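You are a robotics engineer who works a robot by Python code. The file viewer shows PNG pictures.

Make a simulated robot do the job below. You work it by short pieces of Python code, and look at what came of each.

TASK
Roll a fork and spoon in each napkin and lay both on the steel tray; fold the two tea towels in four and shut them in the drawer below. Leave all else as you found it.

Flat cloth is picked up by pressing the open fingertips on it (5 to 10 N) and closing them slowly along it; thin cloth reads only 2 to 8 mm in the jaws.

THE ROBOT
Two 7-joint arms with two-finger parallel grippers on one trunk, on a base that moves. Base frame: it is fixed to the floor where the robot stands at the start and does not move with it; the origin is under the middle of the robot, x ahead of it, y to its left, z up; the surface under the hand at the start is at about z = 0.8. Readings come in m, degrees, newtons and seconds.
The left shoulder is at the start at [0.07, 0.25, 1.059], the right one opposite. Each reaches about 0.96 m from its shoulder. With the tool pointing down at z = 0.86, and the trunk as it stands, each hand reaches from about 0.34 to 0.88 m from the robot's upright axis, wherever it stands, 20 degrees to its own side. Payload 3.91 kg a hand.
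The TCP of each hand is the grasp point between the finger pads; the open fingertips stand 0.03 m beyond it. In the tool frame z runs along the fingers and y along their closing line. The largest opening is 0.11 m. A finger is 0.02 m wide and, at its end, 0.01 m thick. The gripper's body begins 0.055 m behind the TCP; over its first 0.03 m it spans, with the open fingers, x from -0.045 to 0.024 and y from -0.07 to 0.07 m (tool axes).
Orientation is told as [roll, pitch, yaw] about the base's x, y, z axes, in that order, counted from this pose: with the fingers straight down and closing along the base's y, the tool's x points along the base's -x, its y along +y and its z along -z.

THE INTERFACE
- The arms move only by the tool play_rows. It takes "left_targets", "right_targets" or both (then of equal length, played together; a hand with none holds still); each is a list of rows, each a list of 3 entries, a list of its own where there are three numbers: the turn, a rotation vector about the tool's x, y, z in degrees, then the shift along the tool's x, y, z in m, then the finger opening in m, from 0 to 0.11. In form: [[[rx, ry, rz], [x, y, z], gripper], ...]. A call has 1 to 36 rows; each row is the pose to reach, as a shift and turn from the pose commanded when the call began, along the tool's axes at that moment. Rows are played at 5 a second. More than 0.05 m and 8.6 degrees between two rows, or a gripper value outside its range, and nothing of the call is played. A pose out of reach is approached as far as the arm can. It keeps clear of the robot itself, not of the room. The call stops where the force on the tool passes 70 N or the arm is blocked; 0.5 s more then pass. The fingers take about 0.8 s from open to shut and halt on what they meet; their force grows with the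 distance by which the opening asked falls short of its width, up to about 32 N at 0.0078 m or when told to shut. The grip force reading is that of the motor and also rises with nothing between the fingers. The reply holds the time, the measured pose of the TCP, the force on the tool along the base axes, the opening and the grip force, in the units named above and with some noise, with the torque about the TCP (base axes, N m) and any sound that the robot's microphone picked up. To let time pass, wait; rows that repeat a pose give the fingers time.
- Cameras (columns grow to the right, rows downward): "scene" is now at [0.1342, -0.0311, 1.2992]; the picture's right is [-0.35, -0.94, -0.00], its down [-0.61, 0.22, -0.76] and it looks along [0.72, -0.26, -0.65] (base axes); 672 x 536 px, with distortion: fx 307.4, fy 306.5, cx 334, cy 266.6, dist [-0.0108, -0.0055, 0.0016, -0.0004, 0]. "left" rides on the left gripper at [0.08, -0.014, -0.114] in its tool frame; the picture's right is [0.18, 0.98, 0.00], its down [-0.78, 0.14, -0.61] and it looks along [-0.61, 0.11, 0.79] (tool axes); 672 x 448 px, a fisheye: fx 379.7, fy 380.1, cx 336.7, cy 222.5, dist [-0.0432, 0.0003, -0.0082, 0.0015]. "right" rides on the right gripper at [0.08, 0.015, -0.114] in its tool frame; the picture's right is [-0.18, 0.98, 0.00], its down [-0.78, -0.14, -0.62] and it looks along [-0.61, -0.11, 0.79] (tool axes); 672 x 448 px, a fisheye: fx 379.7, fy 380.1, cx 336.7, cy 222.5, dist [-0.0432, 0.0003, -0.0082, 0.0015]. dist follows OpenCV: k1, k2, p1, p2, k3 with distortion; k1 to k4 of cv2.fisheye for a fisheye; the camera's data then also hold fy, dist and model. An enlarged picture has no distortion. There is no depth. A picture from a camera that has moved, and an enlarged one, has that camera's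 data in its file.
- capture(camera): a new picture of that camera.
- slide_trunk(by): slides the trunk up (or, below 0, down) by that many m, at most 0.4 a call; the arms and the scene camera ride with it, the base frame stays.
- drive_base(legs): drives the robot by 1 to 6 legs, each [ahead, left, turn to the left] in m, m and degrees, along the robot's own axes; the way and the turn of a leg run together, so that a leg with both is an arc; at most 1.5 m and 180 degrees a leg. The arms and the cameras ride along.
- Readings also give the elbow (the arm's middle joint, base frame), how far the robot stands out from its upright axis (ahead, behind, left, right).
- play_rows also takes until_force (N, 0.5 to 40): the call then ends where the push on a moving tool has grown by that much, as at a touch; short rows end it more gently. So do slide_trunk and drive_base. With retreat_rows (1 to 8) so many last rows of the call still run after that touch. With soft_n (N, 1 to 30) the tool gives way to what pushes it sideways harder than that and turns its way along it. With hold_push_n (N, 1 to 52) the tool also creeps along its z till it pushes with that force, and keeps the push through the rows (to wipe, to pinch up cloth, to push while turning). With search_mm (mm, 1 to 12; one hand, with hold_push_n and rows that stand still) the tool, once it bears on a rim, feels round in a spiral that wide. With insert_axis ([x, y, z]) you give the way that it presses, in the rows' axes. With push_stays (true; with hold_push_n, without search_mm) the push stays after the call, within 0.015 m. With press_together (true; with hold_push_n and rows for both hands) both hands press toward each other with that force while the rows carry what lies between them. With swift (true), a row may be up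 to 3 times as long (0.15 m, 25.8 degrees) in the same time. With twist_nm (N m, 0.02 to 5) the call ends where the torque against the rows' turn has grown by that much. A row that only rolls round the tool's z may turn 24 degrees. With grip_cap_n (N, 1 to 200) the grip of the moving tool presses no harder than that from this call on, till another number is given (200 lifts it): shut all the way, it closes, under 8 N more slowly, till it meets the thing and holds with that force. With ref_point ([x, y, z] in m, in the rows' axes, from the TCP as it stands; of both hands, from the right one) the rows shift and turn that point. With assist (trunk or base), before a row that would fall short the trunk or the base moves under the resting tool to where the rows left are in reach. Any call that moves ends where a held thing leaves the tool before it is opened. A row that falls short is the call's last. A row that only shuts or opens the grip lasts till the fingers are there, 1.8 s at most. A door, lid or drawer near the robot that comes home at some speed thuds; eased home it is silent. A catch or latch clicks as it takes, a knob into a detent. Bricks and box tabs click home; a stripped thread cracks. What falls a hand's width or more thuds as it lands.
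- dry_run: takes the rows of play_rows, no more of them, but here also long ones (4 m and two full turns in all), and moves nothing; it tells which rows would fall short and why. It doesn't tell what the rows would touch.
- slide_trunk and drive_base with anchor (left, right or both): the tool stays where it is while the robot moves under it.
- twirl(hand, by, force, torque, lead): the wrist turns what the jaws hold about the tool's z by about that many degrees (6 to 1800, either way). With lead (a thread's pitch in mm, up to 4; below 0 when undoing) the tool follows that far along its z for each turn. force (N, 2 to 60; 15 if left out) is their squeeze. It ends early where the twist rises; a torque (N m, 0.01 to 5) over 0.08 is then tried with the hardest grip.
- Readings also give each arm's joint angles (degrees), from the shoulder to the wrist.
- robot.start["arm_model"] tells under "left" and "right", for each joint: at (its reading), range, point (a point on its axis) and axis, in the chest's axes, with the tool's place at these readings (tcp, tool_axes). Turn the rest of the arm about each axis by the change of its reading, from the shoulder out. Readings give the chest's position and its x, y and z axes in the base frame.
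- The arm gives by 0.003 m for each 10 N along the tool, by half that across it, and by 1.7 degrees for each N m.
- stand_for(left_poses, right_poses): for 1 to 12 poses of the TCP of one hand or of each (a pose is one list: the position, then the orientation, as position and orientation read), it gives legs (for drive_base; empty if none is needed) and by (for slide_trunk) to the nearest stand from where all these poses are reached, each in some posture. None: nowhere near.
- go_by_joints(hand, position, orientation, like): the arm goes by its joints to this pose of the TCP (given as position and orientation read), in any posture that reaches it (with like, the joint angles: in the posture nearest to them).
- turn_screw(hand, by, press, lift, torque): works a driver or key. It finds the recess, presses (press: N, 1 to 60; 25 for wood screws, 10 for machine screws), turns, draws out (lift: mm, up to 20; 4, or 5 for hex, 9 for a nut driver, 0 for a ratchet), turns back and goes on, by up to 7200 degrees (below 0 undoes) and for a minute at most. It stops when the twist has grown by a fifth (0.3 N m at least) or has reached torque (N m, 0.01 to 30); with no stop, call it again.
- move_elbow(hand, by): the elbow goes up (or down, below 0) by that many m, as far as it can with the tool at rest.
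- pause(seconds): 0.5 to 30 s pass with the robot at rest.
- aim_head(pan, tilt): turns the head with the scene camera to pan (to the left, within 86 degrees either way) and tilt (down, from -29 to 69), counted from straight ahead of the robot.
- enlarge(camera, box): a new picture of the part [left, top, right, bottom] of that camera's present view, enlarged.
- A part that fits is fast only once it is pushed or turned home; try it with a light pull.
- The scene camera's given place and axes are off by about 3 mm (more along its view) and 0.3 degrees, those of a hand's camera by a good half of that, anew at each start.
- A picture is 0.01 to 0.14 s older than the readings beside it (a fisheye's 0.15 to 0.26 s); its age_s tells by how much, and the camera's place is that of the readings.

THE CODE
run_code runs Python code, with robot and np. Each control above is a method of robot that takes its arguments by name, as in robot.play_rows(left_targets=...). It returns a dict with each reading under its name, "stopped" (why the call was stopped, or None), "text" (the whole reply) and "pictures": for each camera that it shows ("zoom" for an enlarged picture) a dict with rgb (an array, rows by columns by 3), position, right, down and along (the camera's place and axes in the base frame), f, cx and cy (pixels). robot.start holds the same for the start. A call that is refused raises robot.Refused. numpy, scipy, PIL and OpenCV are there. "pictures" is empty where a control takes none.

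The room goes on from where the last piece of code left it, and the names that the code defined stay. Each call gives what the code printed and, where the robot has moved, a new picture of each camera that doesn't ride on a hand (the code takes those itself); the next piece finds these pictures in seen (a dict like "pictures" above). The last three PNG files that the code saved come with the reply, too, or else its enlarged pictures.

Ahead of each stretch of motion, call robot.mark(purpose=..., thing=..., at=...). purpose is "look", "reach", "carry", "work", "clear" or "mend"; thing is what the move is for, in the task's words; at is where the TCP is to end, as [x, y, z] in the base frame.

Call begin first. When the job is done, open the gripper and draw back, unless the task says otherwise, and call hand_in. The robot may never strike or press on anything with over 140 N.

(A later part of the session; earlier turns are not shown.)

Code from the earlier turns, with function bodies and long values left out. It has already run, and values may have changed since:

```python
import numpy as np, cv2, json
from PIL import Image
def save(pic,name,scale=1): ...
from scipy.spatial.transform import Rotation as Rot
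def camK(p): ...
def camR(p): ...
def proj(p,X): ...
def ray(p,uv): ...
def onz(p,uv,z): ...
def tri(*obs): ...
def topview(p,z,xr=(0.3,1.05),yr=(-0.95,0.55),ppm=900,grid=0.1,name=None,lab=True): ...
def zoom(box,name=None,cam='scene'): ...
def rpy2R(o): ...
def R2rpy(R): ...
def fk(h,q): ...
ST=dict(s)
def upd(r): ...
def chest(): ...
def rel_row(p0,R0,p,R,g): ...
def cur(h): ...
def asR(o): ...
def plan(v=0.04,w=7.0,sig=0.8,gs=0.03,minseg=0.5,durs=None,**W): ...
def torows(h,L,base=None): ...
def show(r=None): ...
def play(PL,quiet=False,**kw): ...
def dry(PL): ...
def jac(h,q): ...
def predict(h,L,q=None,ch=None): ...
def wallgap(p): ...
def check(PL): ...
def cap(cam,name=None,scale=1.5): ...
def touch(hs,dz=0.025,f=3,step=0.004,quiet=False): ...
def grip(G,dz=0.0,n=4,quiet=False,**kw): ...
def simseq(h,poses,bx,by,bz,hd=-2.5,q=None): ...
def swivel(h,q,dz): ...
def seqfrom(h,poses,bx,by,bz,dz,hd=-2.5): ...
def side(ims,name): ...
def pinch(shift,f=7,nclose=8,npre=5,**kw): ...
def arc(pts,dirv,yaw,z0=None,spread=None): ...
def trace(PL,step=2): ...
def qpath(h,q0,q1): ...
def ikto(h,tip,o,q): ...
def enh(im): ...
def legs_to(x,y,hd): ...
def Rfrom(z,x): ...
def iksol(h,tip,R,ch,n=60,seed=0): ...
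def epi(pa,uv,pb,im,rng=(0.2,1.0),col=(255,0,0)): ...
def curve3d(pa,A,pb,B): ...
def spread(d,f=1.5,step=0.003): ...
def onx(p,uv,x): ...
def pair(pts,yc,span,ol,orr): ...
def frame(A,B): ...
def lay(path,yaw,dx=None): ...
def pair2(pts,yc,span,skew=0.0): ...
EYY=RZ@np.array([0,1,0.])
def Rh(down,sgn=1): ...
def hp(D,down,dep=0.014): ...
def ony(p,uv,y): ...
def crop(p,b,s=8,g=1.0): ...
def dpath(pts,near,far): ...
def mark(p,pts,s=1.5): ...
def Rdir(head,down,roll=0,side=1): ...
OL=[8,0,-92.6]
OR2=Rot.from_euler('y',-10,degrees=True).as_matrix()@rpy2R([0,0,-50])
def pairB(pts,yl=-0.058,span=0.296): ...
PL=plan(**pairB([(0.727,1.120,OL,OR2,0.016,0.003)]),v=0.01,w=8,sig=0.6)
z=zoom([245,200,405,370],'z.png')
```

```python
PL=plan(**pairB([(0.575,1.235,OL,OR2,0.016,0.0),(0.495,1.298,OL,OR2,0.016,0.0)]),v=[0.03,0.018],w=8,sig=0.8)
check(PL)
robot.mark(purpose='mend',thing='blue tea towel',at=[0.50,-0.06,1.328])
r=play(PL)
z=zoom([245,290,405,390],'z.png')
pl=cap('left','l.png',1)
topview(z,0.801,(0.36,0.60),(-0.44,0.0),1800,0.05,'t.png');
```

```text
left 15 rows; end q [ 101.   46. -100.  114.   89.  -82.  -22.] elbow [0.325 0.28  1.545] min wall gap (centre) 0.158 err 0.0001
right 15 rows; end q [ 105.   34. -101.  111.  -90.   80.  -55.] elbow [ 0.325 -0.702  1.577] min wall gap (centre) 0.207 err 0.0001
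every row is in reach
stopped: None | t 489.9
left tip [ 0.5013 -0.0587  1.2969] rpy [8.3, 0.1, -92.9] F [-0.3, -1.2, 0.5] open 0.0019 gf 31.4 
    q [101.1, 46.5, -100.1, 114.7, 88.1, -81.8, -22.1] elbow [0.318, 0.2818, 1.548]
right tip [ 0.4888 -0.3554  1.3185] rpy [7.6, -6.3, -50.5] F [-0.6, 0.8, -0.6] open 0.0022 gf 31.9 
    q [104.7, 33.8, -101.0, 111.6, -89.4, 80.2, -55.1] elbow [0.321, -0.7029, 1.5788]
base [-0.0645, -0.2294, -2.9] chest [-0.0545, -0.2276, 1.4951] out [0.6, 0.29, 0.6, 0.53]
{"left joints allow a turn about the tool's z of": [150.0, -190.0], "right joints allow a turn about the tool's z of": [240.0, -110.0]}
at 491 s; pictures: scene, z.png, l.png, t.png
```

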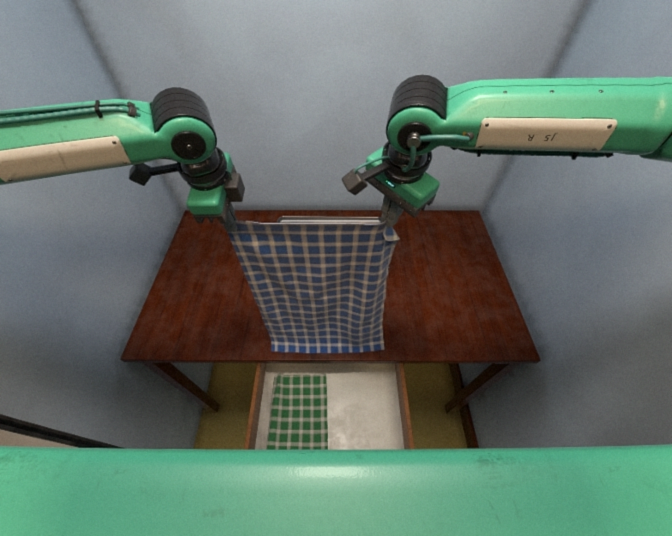

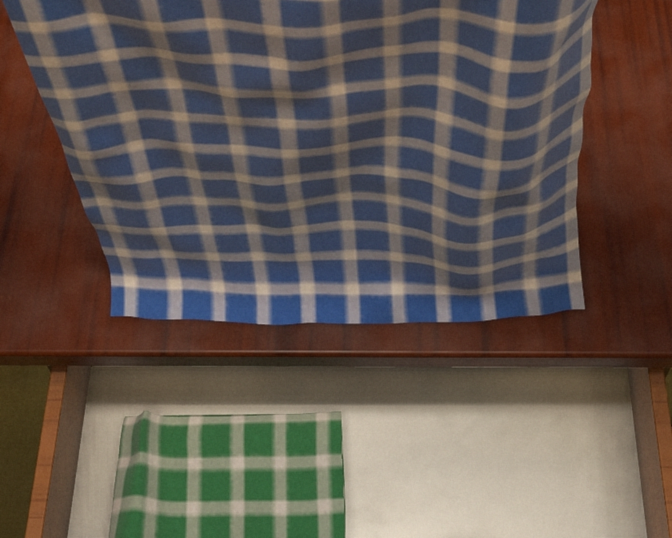

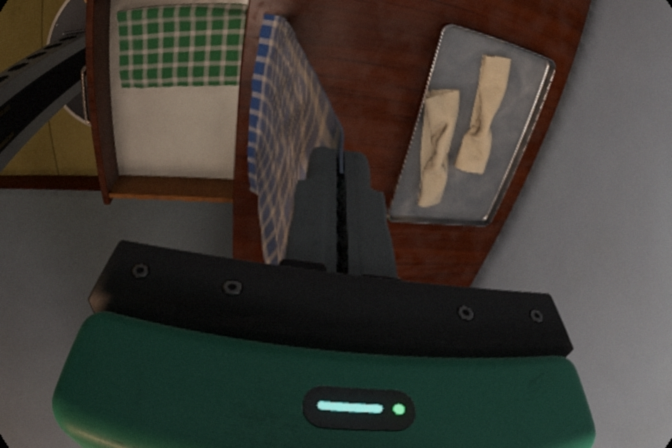

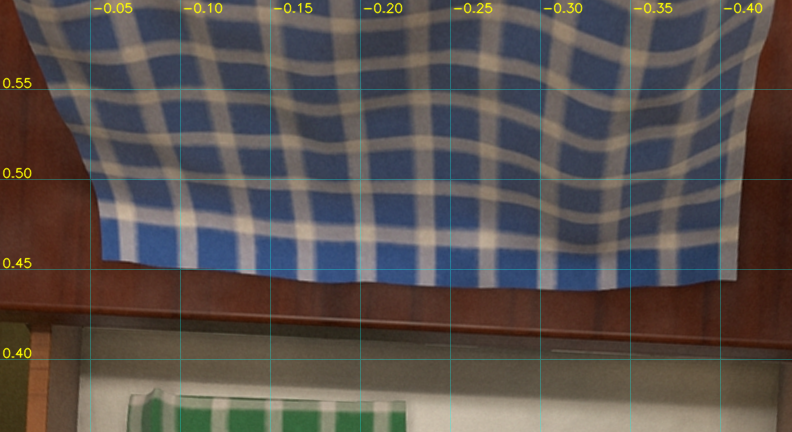

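```python
def ORr(pitch,yaw): return Rot.from_euler('y',-pitch,degrees=True).as_matrix()@rpy2R([0,0,yaw])
pts=[(0.575,1.225,OL,OR2,0.013,0.0),(0.695,1.10,OL,OR2,0.012,0.0),(0.732,1.047,OL,OR2,0.008,0.0),
     (0.632,1.005,Rh(72),ORr(18,-42),0.004,0.0),(0.552,0.945,Rh(60),ORr(25,-32),0.0,0.002),(0.495,0.878,Rh(50),ORr(30,-22),0.0,0.004),(0.470,0.826,Rh(45),ORr(32,-15),0.004,0.004)]
PL=plan(**pairB(pts,yl=-0.068,span=0.294),v=[0.025,0.025,0.02,0.022,0.022,0.02,0.014],w=8)
check(PL);print(PL['left'][-1][0],PL['right'][-1][0])
```

```text
left 37 rows; end q [  45.   31. -112.   84.  -14.  -56.   27.] elbow [0.274 0.2   1.239] min wall gap (centre) 0.158 err 0.0001
right 37 rows; end q [  59.   20. -127.   83. -167.   51.  -50.] elbow [ 0.317 -0.614  1.291] min wall gap (centre) 0.209 err 0.0001
every row is in reach
[ 0.477    -0.068908  0.826   ] [ 0.46766328 -0.36260535  0.834     ]
at 491 s; pictures: scene
```

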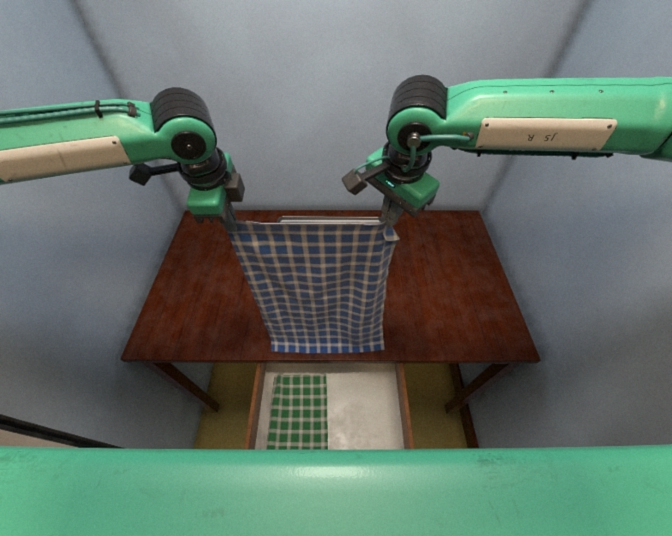

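```python
pts=[(0.575,1.225,OL,OR2,0.013,0.0),(0.695,1.10,OL,OR2,0.012,0.0),(0.732,1.047,OL,OR2,0.008,0.0),
     (0.632,1.005,Rh(72),ORr(16,-42),0.004,0.0),(0.552,0.945,Rh(60),ORr(21,-32),0.0,0.002),(0.495,0.878,Rh(50),ORr(25,-22),0.0,0.004),(0.470,0.826,Rh(45),ORr(27,-15),0.004,0.004)]
PL=plan(**pairB(pts,yl=-0.068,span=0.294),v=[0.027,0.027,0.022,0.023,0.023,0.021,0.015],w=8)
check(PL)
robot.mark(purpose='work',thing='blue tea towel',at=[0.456,-0.068,0.847])
r=play(PL)
z=zoom([245,250,405,380],'z.png')
pl=cap('left');pr=cap('right');side([pr['rgb'],pl['rgb']],'h.png')
topview(z,0.803,(0.38,0.80),(-0.46,-0.02),1800,0.05,'t.png');
```

```text
left 35 rows; end q [  45.   31. -112.   84.  -14.  -56.   27.] elbow [0.274 0.2   1.239] min wall gap (centre) 0.158 err 0.0001
right 35 rows; end q [  61.   20. -127.   83. -159.   48.  -56.] elbow [ 0.322 -0.614  1.299] min wall gap (centre) 0.209 err 0.0001
every row is in reach
stopped: None | t 498.5
left tip [ 0.476  -0.07    0.8261] rpy [45.0, -0.2, -92.8] F [-0.6, -3.1, 1.0] open 0.0019 gf 32.0 
    q [44.8, 31.5, -112.5, 84.4, -14.6, -55.7, 27.8] elbow [0.2711, 0.2, 1.241]
right tip [ 0.4684 -0.3628  0.8338] rpy [7.8, -26.2, -16.6] F [-0.5, 2.7, 0.0] open 0.0022 gf 31.8 
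    q [60.6, 19.9, -126.3, 83.1, -159.9, 48.5, -55.4] elbow [0.318, -0.617, 1.298]
base [-0.0645, -0.2294, -2.9] chest [-0.0554, -0.2278, 1.4955] out [0.54, 0.29, 0.53, 0.46]
{"left joints allow a turn about the tool's z of": [220.0, -260.0], "right joints allow a turn about the tool's z of": [250.0, -130.0]}
at 498 s; pictures: scene, z.png, h.png, t.png
```

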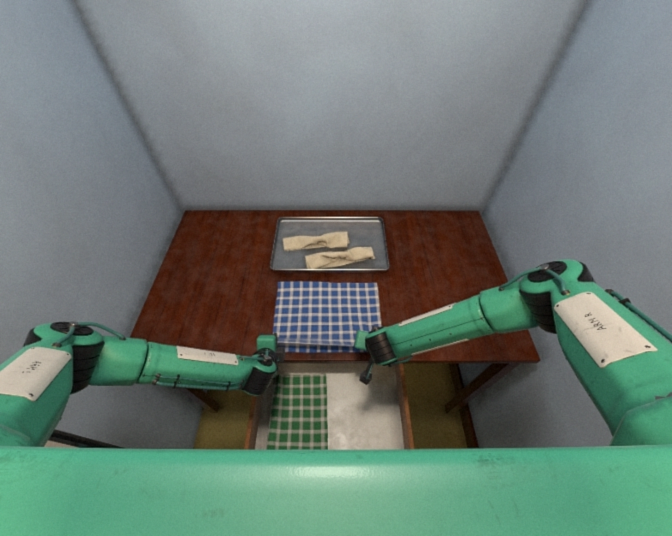

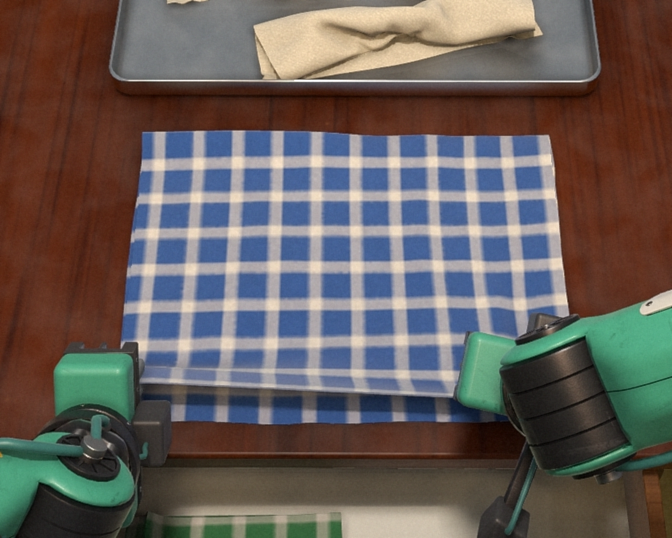

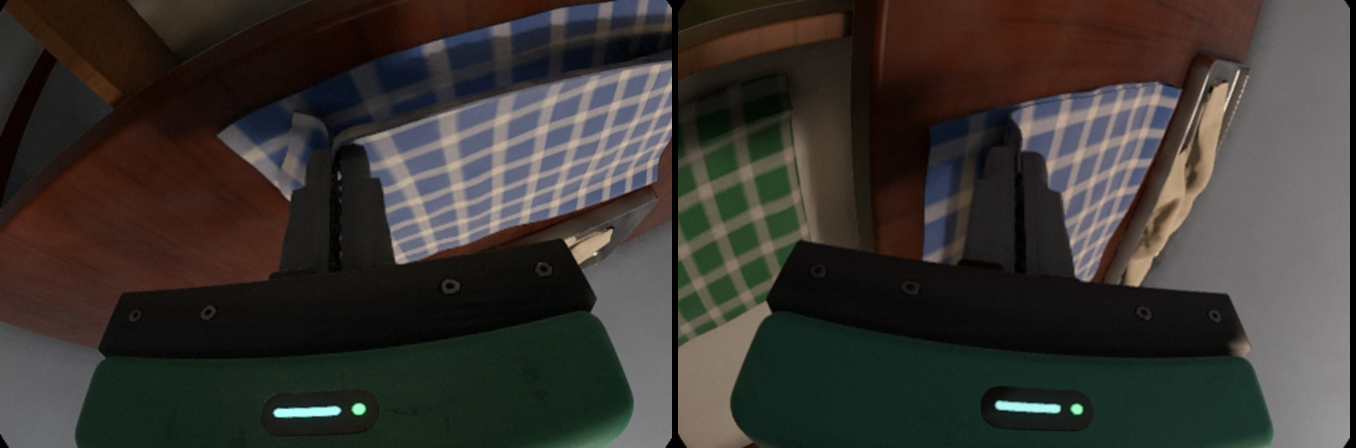

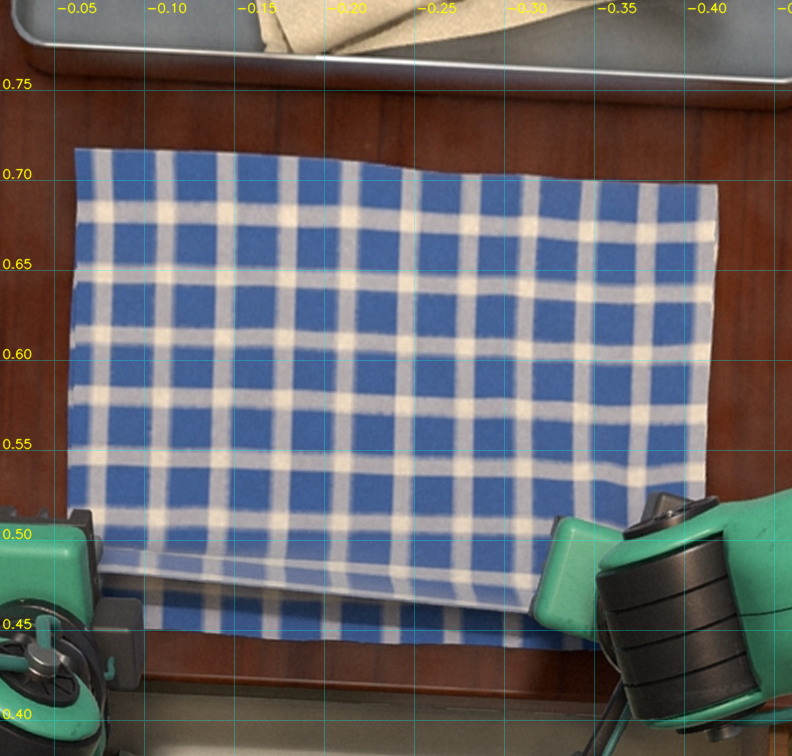

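```python
tl,Rl=cur('left');tr,Rr=cur('right')
robot.mark(purpose='clear',thing='blue tea towel',at=list(map(float,tl-Rl[:,2]*0.09)))
L={'left':[(tl-EYY*0.002,Rl,0.0),(tl-EYY*0.002,Rl,0.016),(tl-EYY*0.002,Rl,0.016)],'right':[(tr+EYY*0.002-[0,0,0.005],Rr,0.0),(tr+EYY*0.002-[0,0,0.006],Rr,0.028),(tr+EYY*0.002-[0,0,0.006],Rr,0.028)]}
r=play(L,quiet=True)
tl,Rl=cur('left');tr,Rr=cur('right')
PL=plan(left=[(tl-Rl[:,2]*0.04+EYY*0.01,None,0.018),([0.50,-0.05,0.98],Rh(65)@Rot.from_euler('z',-35,degrees=True).as_matrix(),0.05)],right=[(tr+[-0.012,0,0.045],None,0.03),([0.44,-0.42,0.98],[0,-8,-5],0.06)],v=[0.018,0.04],w=8,sig=0.7)
check(PL);print(R2rpy(PL['left'][-1][1]))
r=play(PL)
z=zoom([245,255,405,385],'z.png')
topview(z,0.803,(0.38,0.80),(-0.46,-0.02),1800,0.05,'t.png');
```

```text
left 10 rows; end q [ 58.  44. -99. 105.  30. -61.  27.] elbow [0.289 0.27  1.332] min wall gap (centre) 0.169 err 0.0001
right 10 rows; end q [  86.   28. -135.  103. -119.   46.  -87.] elbow [ 0.348 -0.673  1.459] min wall gap (centre) 0.237 err 0.0001
every row is in reach
[ 20.90570046 -14.02846265 -60.20064345]
stopped: None | t 502.4
left tip [ 0.4999 -0.0494  0.9801] rpy [20.6, -14.3, -59.9] F [-0.1, -0.1, 1.2] open 0.0499 gf 0.1 
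    q [58.4, 44.3, -99.9, 105.5, 30.2, -60.7, 27.5] elbow [0.2862, 0.272, 1.3361]
right tip [ 0.4398 -0.4197  0.9799] rpy [-0.2, -7.8, -5.1] F [-0.7, -0.4, -0.2] open 0.0602 gf 0.2 
    q [80.5, 32.6, -125.9, 103.6, -121.1, 52.8, -90.7] elbow [0.3269, -0.698, 1.427]
base [-0.0645, -0.2294, -2.9] chest [-0.055, -0.2277, 1.4953] out [0.59, 0.29, 0.59, 0.54]
{"left joints allow a turn about the tool's z of": [230.0, -230.0], "right joints allow a turn about the tool's z of": [320.0, -90.0]}
at 502 s; pictures: scene, z.png, t.png
```

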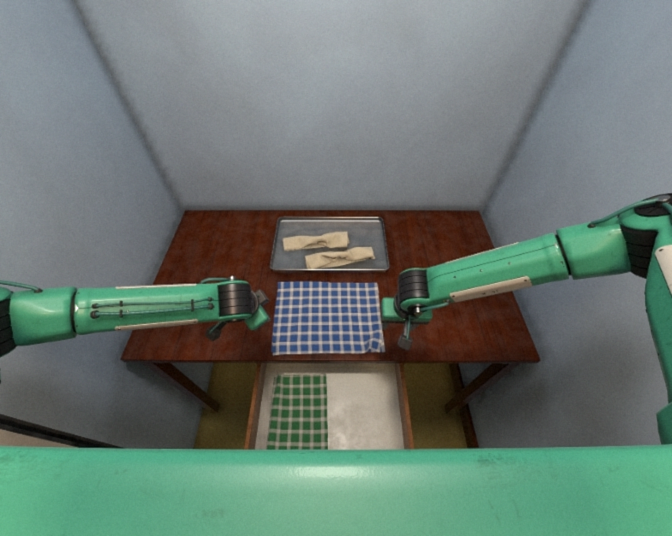

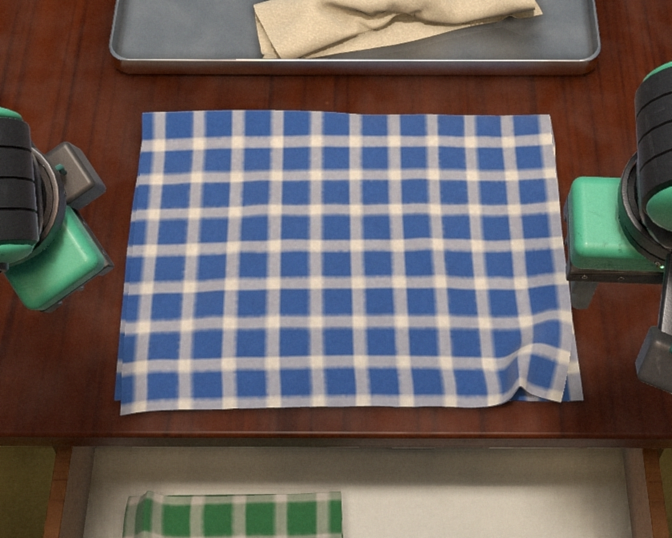

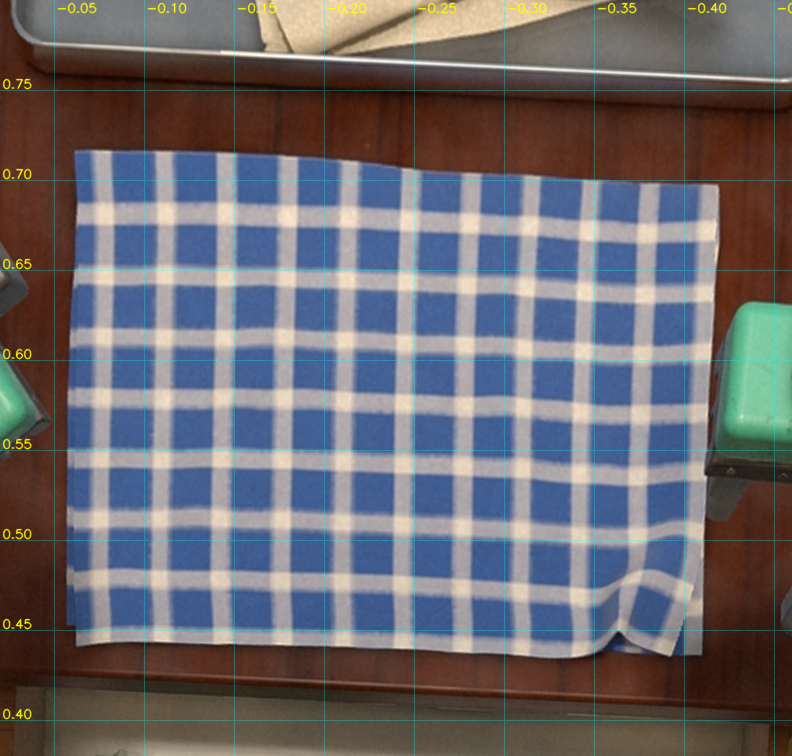

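```python
bx,by=-0.056,-0.229
for cz in(1.38,):
    simseq('left',[([0.692,-0.24,1.11-1.495+cz],[0,-16,-2]),([0.385,-0.21,0.86],[0,-22,-3]),([0.385,-0.39,0.705],[0,-24,-3])],bx,by,cz)
    simseq('right',[([0.463,-0.233,1.11-1.495+cz],[0,0,-2]),([0.15,-0.2,0.96],[0,0,-3]),([0.15,-0.2,0.86],[0,0,-3]),([0.145,-0.38,0.71],[0,0,-3])],bx,by,cz)
    q=swivel('right',ST['right_joint angles'],0.03)
PL=plan(left=[([0.60,-0.14,1.07],[8,-14,-28],0.07),([0.692,-0.24,1.11],[0,-16,-2],0.076)],right=[([0.445,-0.34,1.05],[0,-4,-3],0.07),([0.463,-0.233,1.115],[0,0,-2],0.076)],v=0.04,w=8)
check(PL)
```

```text
left [ 0.692 -0.24   0.995] [0, -16, -2] q [ 68.   9. -79.  61.  55. -76.  53.] elb [0.39 0.05 1.24] gap 0.177 err 0.0
   left [ 0.385 -0.21   0.86 ] [0, -22, -3] q [ 46.  25. -94. 109.  23. -83.  91.] elb [0.29 0.16 1.12] gap 0.279 err 0.0
   left [ 0.385 -0.39   0.705] [0, -24, -3] q [ 36.  -6. -98.  62.  15. -66.  92.] elb [ 0.25 -0.05  1.06] gap 0.292 err 0.0
   right [ 0.463 -0.233  0.995] [0, 0, -2] q [  88.   13. -113.   95.  -94.   67.  -97.] elb [ 0.39 -0.57  1.36] gap 0.22 err 0.0
   right [ 0.15 -0.2   0.96] [0, 0, -3] q [  77.   -2. -120.  128. -119.   75.  -42.] elb [ 0.39 -0.47  1.28] gap 0.345 err 0.0
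   right [ 0.15 -0.2   0.86] [0, 0, -3] q [  69.   -3. -130.  117. -129.   69.  -45.] elb [ 0.37 -0.46  1.22] gap 0.447 err 0.0
   right [ 0.145 -0.38   0.71 ] [0, 0, -3] q [  60.   16. -148.  108. -154.   52.  -46.] elb [ 0.32 -0.6   1.17] gap 0.311 err 0.0
left 11 rows; end q [ 69.   9. -80.  61.  56. -76.  54.] elbow [0.398 0.047 1.356] min wall gap (centre) 0.171 err 0.0
right 11 rows; end q [  89.   13. -113.   95.  -94.   67.  -97.] elbow [ 0.39  -0.566  1.48 ] min wall gap (centre) 0.215 err 0.0001
every row is in reach
at 502 s; pictures: scene
```

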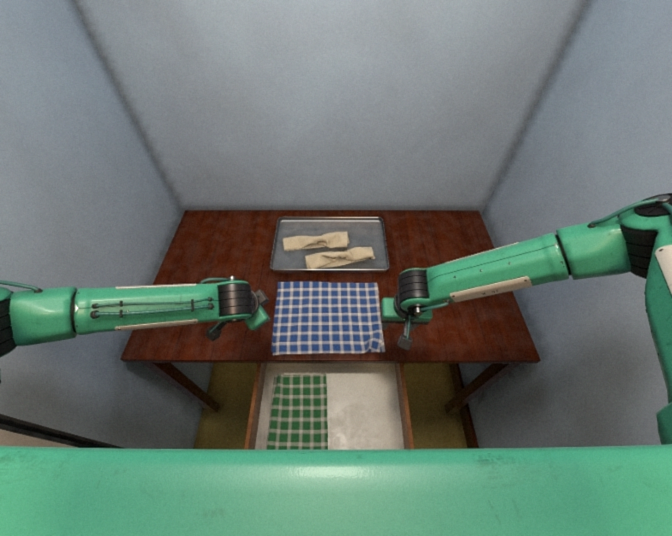

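```python
robot.mark(purpose='reach',thing='blue tea towel',at=[0.463,-0.233,0.835])
r=play(PL,quiet=True);print(r['stopped'])
r=upd(robot.slide_trunk(by=-0.265));show(r)
pl=cap('left');pr=cap('right');side([pl['rgb'],pr['rgb']],'h.png')
a=topview(pr,0.806,(0.42,0.52),(-0.44,-0.02),2400,0.02);b=topview(pl,0.804,(0.65,0.75),(-0.44,-0.02),2400,0.02)
Image.fromarray(np.vstack([b,a])).save('t.png')
```

```text
None
stopped: None | t 509.0
left tip [ 0.6923 -0.2413  0.8453] rpy [0.4, -16.3, -2.0] F [-0.3, -0.2, 0.9] open 0.0762 gf 0.1 
    q [69.3, 9.6, -80.1, 62.4, 55.4, -76.3, 54.6] elbow [0.3961, 0.048, 1.093]
right tip [ 0.4622 -0.2333  0.8509] rpy [-0.1, -0.3, -2.1] F [-0.7, -0.1, -0.2] open 0.0762 gf 0.0 
    q [89.1, 12.4, -112.7, 96.1, -94.1, 67.4, -95.8] elbow [0.3882, -0.5671, 1.2171]
base [-0.0645, -0.2294, -2.9] chest [-0.0554, -0.2283, 1.2302] out [0.77, 0.29, 0.38, 0.39]
at 509 s; pictures: scene, h.png, t.png
```

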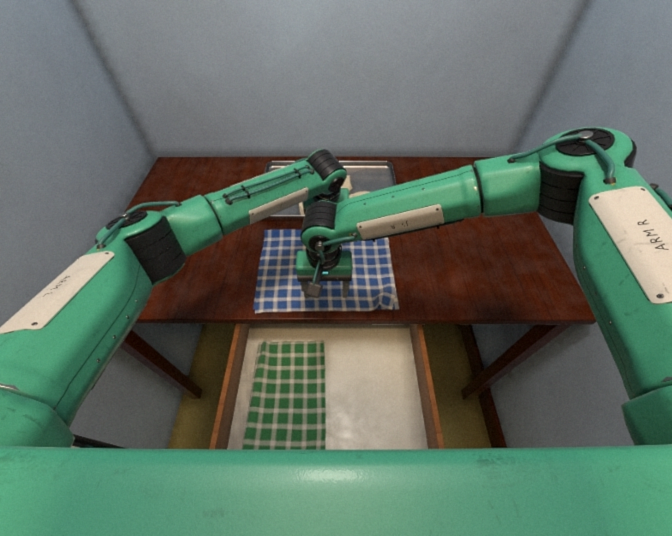

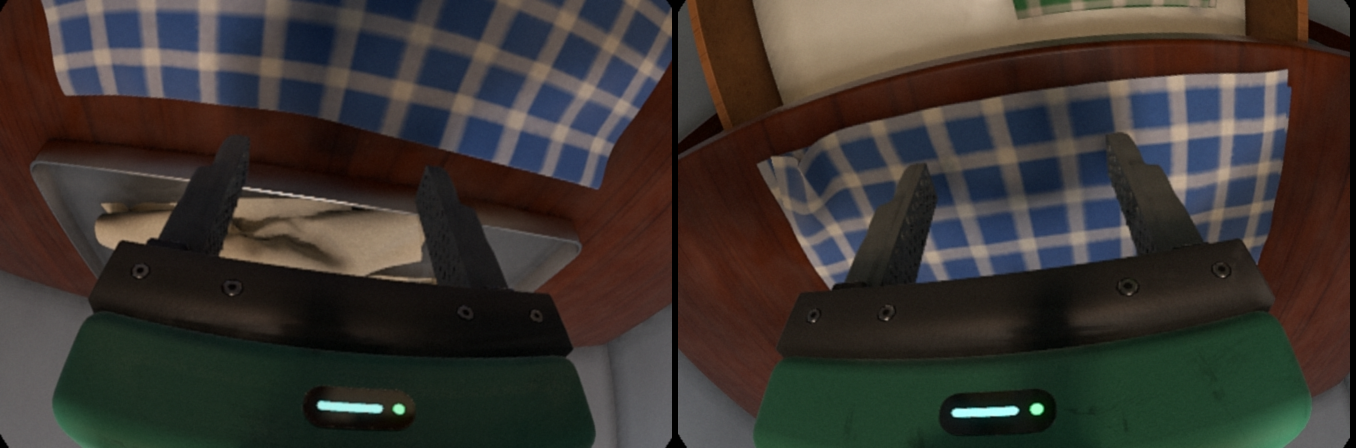

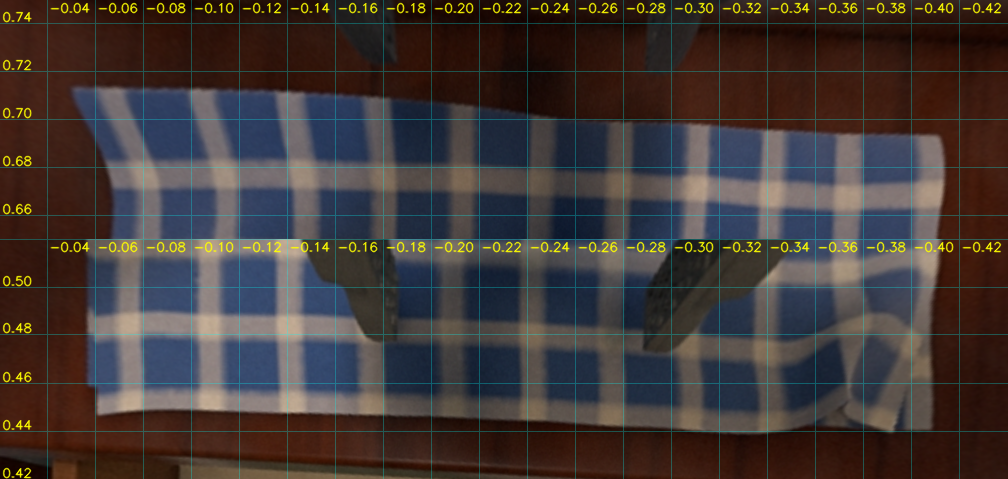

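```python
r=play(plan(left=[([0.689,-0.242,0.813],[0,-16,-2],0.076)],right=[([0.463,-0.2365,0.816],[0,0,-2],0.076)],v=0.02,sig=0.5),quiet=True)
r=touch(['left','right'],dz=0.02,f=3,quiet=True);print(r['stopped'],cur('left')[0],cur('right')[0])
W={}
for h in('left','right'):
    t,R=cur(h)
    W[h]=[(t,R,0.076)]*4+[(t,R,g) for g in np.linspace(0.076,0.013,12)[1:]]+[(t,R,0.0)]*3
r=play(W,hold_push_n=8)
pl=cap('left');pr=cap('right');side([pl['rgb'],pr['rgb']],'h.png')
zr=zoom([295,115,385,205],'zr.png','right')
```

```text
stopped in row 4 (right hand): the force on the tool changed by as much as was asked; the commanded pose now lies on the row's line, as far along as the tool got [ 0.68811235 -0.24240733  0.80121929] [ 0.46304152 -0.23584795  0.80590046]
stopped: None | t 520.3
left tip [ 0.6898 -0.2416  0.8002] rpy [0.0, -16.1, -2.2] F [-0.3, 0.7, 7.9] open 0.0038 gf 32.2 
    q [65.7, 8.2, -79.9, 58.3, 53.2, -72.4, 52.7] elbow [0.3869, 0.039, 1.069]
right tip [ 0.4637 -0.2366  0.8051] rpy [0.0, 0.1, -1.9] F [-1.2, -1.5, 9.4] open 0.0045 gf 7.7 
    q [84.8, 11.7, -114.5, 92.4, -96.9, 64.8, -97.4] elbow [0.3869, -0.563, 1.187]
base [-0.0645, -0.2294, -2.9] chest [-0.0569, -0.2284, 1.2301] out [0.77, 0.29, 0.37, 0.39]
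{'left_mean force': [-0.33, 0.51, 7.92], 'right_mean force': [-0.99, -0.96, 7.87], "left joints allow a turn about the tool's z of": [230.0, -140.0], "right joints allow a turn about the tool's z of": [310.0, -70.0]}
at 520 s; pictures: scene, h.png, zr.png
```

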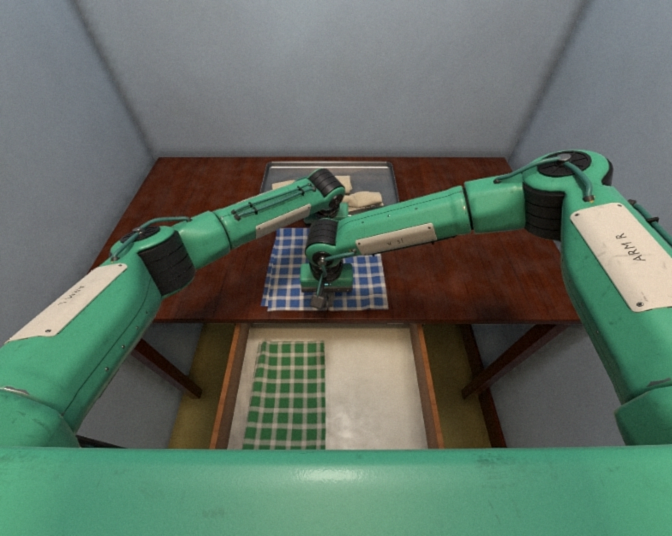

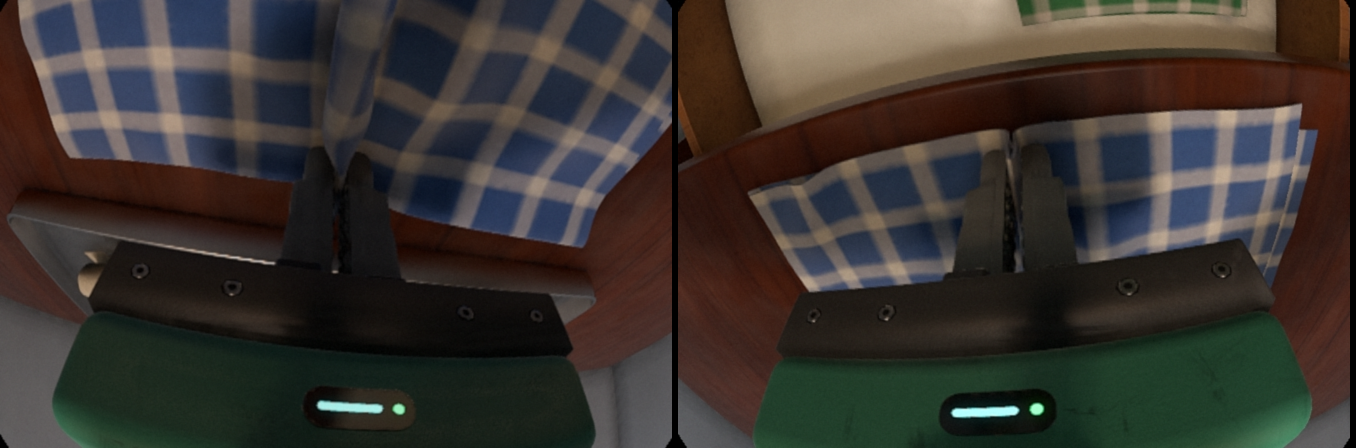

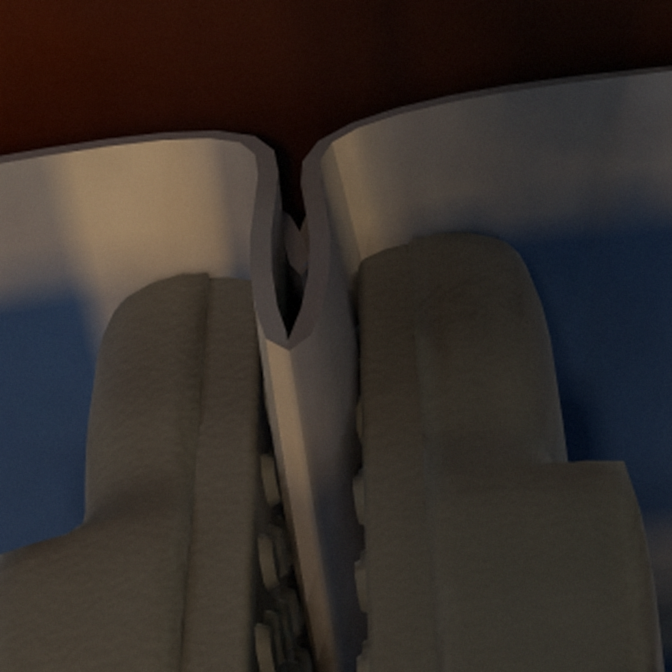

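```python
tl,_=cur('left');tr,_=cur('right');S0={'left':tl.copy(),'right':tr.copy()}
robot.mark(purpose='work',thing='blue tea towel',at=[0.464,-0.237,1.03])
r=play(plan(left=[(None,None,0),(tl+[0,0,0.06],None,0)],right=[(None,None,0),(tr+[0,0,0.06],None,0)],v=0.014,durs=[2,0],sig=0.6))
zr=zoom([260,80,420,215],'zr.png','right')
z=zoom([255,225,405,335],'z.png')
```

```text
stopped: None | t 522.4
left tip [ 0.6904 -0.2415  0.8569] rpy [-0.1, -16.0, -2.3] F [-0.3, -0.2, 0.9] open 0.0038 gf 31.5 
    q [68.8, 10.0, -77.5, 63.6, 54.6, -78.3, 53.6] elbow [0.3952, 0.051, 1.091]
right tip [ 0.463  -0.2368  0.8615] rpy [0.1, 0.2, -1.9] F [-0.6, -0.2, -0.3] open 0.0045 gf 7.7 
    q [89.5, 13.5, -111.4, 96.7, -93.3, 68.6, -96.7] elbow [0.3871, -0.574, 1.2201]
base [-0.0645, -0.2294, -2.9] chest [-0.0551, -0.2286, 1.2302] out [0.77, 0.29, 0.38, 0.4]
{"left joints allow a turn about the tool's z of": [230.0, -140.0], "right joints allow a turn about the tool's z of": [270.0, -70.0]}
at 522 s; pictures: scene, zr.png, z.png
```

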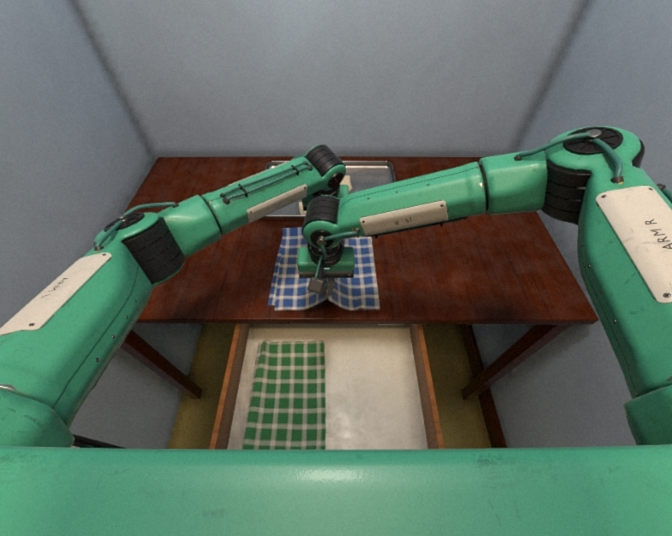

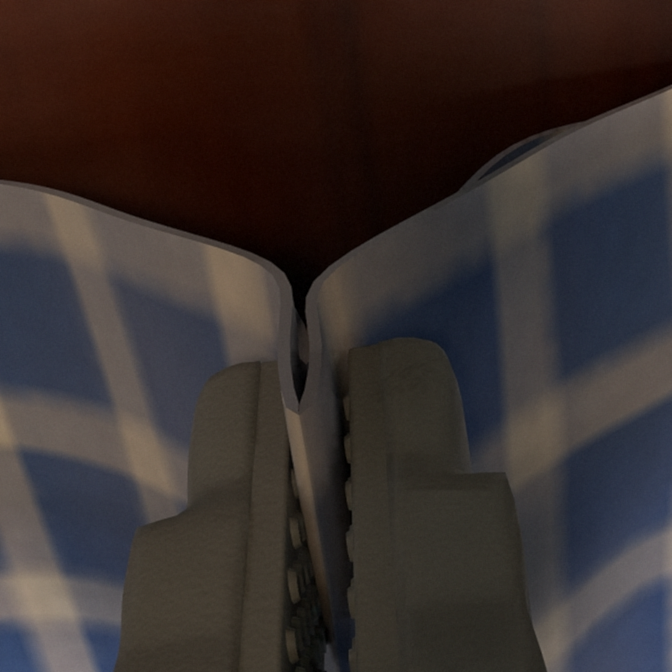

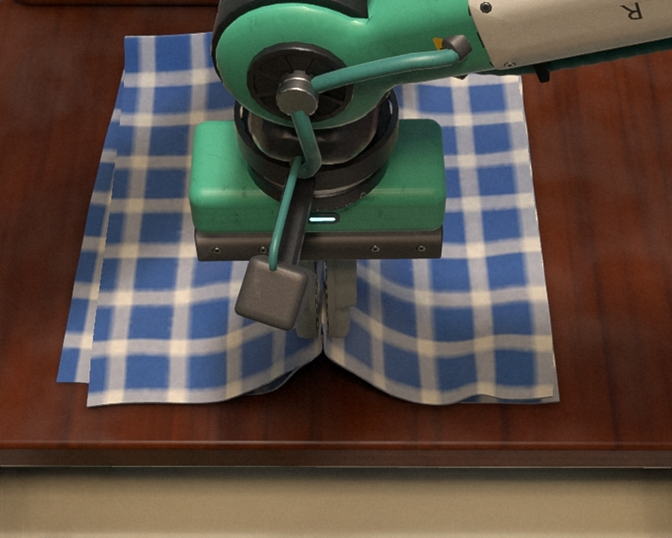

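```python
r=upd(robot.slide_trunk(by=0.15));show(r)
zr=zoom([240,10,440,220],'zr.png','right')
z=zoom([265,240,395,370],'z.png')
tl,_=cur('left');tr,_=cur('right');SP=np.linalg.norm((tr-tl)[:2]);DZ=tr[2]-tl[2];print(SP,DZ)
DC=np.array([0.385,-0.237,0])
A1=[(0.10,-0.005,0.985,-18),(-0.005,0.0,0.955,-20),(-0.003,0.0,0.865,-22)]
A2=[(0,-0.008,0.832,-23),(0,-0.045,0.803,-24),(0,-0.160,0.708,-24)]
PL=plan(**dpath(A1,'right','left'),v=[0.028,0.022,0.02],sig=0.9);check(PL)
PLb=plan(**dpath(A1+A2,'right','left'),v=0.045,sig=0.3);check(PLb)
```

```text
stopped: None | t 524.7
left tip [ 0.6909 -0.2416  1.0058] rpy [0.0, -15.9, -2.3] F [-0.3, 0.0, 1.2] open 0.0038 gf 32.2 
    q [69.2, 10.1, -78.3, 63.7, 55.2, -77.9, 53.9] elbow [0.3949, 0.0521, 1.2428]
right tip [ 0.464  -0.2362  1.0106] rpy [0.1, 0.2, -1.9] F [-0.4, 0.0, -0.3] open 0.0045 gf 7.4 
    q [89.5, 13.3, -111.6, 96.7, -93.2, 68.4, -96.7] elbow [0.3869, -0.573, 1.3699]
base [-0.0645, -0.2294, -2.9] chest [-0.0539, -0.2285, 1.3801] out [0.77, 0.29, 0.38, 0.4]
0.226978984056045 0.00475246774906557
right 20 rows; end q [  70.    2. -130.  121. -131.   70.  -45.] elbow [ 0.371 -0.493  1.229] min wall gap (centre) 0.334 err 0.0001
left 20 rows; end q [ 48.  21. -96. 108.  24. -84.  94.] elbow [0.312 0.133 1.125] min wall gap (centre) 0.302 err 0.0001
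every row is in reach
right 16 rows; end q [  60.   18. -147.  109. -154.   52.  -48.] elbow [ 0.319 -0.611  1.175] min wall gap (centre) 0.298 err 0.0001
left 16 rows; end q [  38.   -7. -101.   62.   16.  -67.   95.] elbow [ 0.259 -0.058  1.065] min wall gap (centre) 0.302 err 0.0001
every row is in reach
at 526 s; pictures: scene, zr.png, z.png
```

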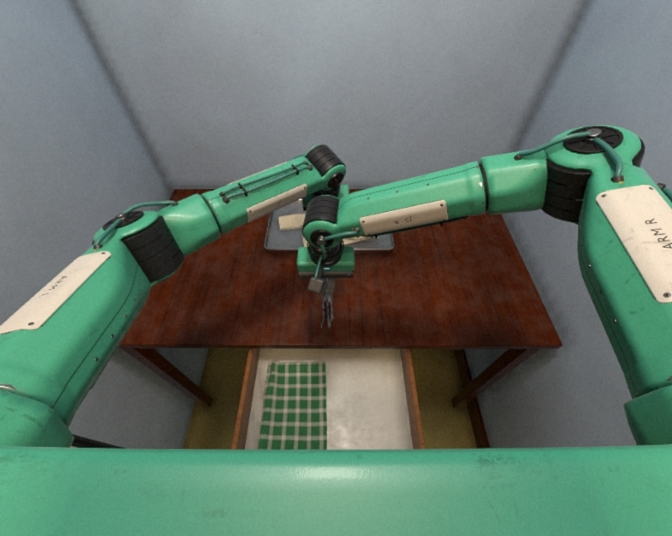

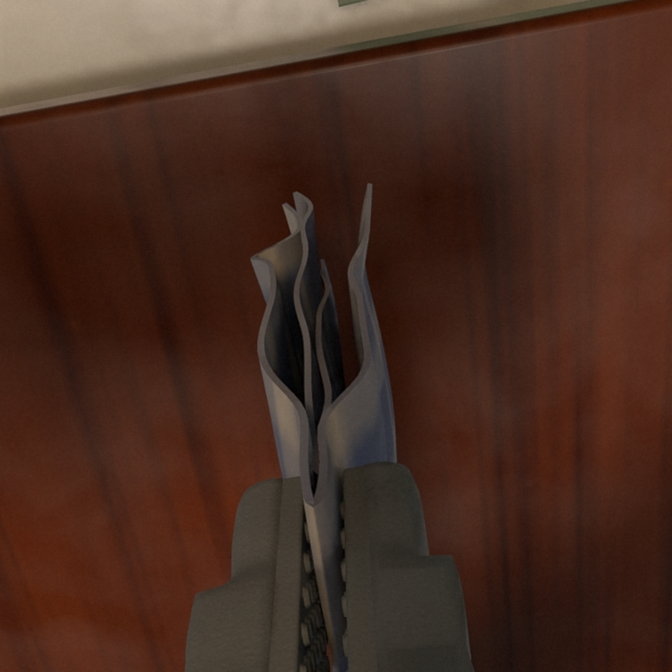

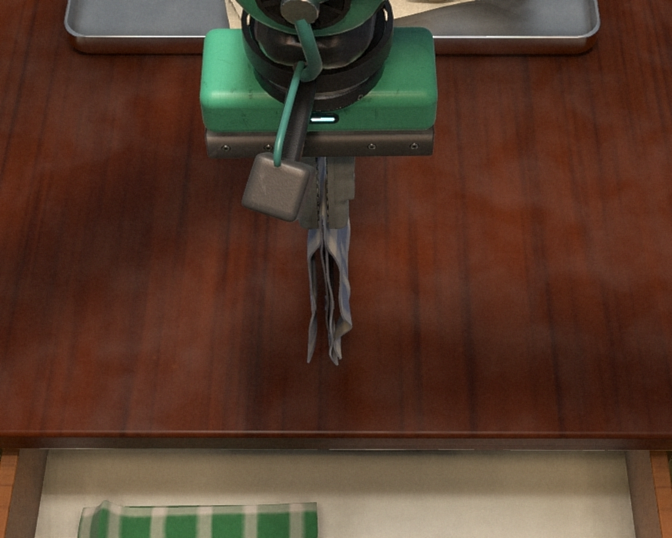

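```python
DC=np.array([0.391,-0.237,0])
A1=[(0.10,0.0,0.99,-18),(-0.007,0.012,0.965,-20),(-0.003,0.014,0.868,-22)]
PL=plan(**dpath(A1,'right','left'),v=[0.028,0.022,0.02],sig=0.9);print(dry(PL))
robot.mark(purpose='carry',thing='blue tea towel',at=[0.157,-0.39,0.743])
r=play(PL)
pr=cap('right','r.png',1.5)
A2=[(0,-0.018,0.836,-23),(0,-0.062,0.802,-24),(0,-0.162,0.708,-24)]
PL=plan(**dpath(A2,'right','left'),v=[0.014,0.017,0.018],sig=0.8);check(PL)
```

```text
every row is in reach
stopped: None | t 530.5
left tip [ 0.387  -0.2239  0.8692] rpy [-0.5, -21.8, -2.1] F [-0.2, 0.1, 1.1] open 0.0038 gf 31.9 
    q [48.4, 23.6, -95.3, 109.3, 24.3, -83.7, 93.1] elbow [0.3061, 0.1471, 1.131]
right tip [ 0.1612 -0.2133  0.8739] rpy [-0.2, 0.0, -2.9] F [-0.6, 0.1, -0.5] open 0.0045 gf 7.7 
    q [70.5, -0.2, -128.7, 119.4, -128.3, 69.8, -46.0] elbow [0.3709, -0.481, 1.2361]
base [-0.0645, -0.2294, -2.9] chest [-0.0561, -0.2277, 1.3808] out [0.53, 0.29, 0.46, 0.32]
{"left joints allow a turn about the tool's z of": [310.0, -130.0], "right joints allow a turn about the tool's z of": [270.0, -150.0]}
right 17 rows; end q [  61.   19. -147.  108. -154.   51.  -49.] elbow [ 0.318 -0.613  1.18 ] min wall gap (centre) 0.296 err 0.0001
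left 17 rows; end q [  38.   -7. -100.   61.   16.  -66.   94.] elbow [ 0.256 -0.062  1.067] min wall gap (centre) 0.293 err 0.0001
every row is in reach
at 531 s; pictures: scene, r.png
```

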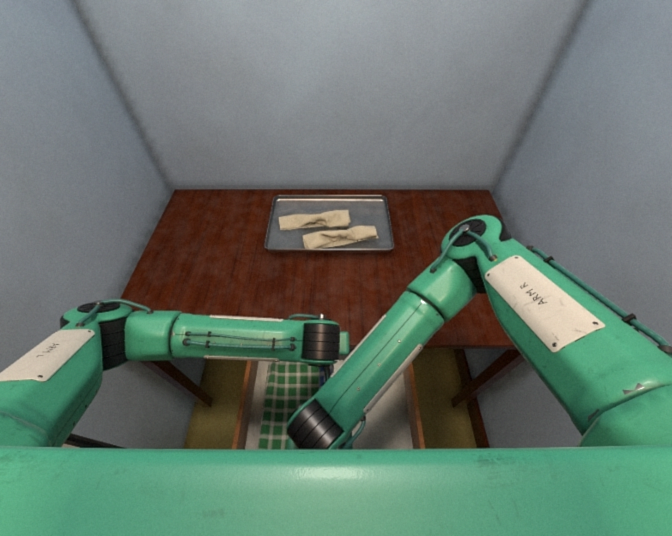

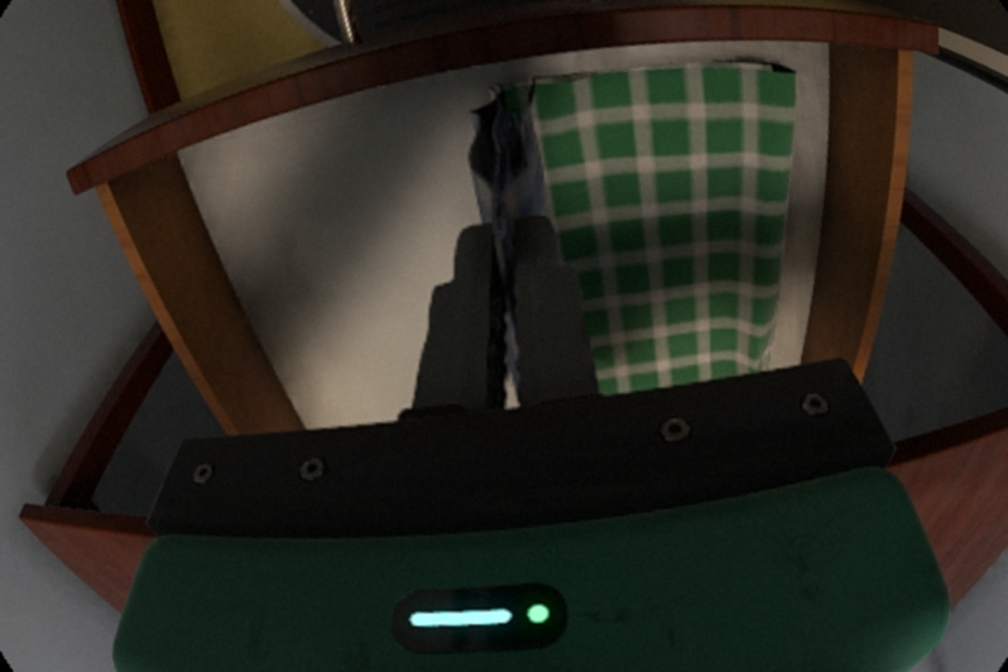

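```python
r=play(PL)
pr=cap('right','r.png',1.5);pl=cap('left','l.png',1.5)
```

```text
stopped: None | t 534.6
left tip [ 0.384  -0.3984  0.7073] rpy [0.5, -23.9, -2.8] F [-2.4, 0.3, 1.1] open 0.0038 gf 31.7 
    q [37.8, -7.1, -100.2, 61.3, 16.2, -66.9, 93.8] elbow [0.256, -0.061, 1.0672]
right tip [ 0.1571 -0.3885  0.7116] rpy [0.2, 0.0, -3.4] F [1.4, 0.3, -0.5] open 0.0045 gf 7.6 
    q [47.7, 31.1, -127.4, 108.3, -154.4, 59.4, -68.9] elbow [0.2399, -0.6861, 1.136]
base [-0.0644, -0.2294, -2.9] chest [-0.0571, -0.2299, 1.3807] out [0.46, 0.29, 0.32, 0.53]
{"left joints allow a turn about the tool's z of": [160.0, -90.0], "right joints allow a turn about the tool's z of": [280.0, -120.0]}
at 535 s; pictures: scene, r.png, l.png
```

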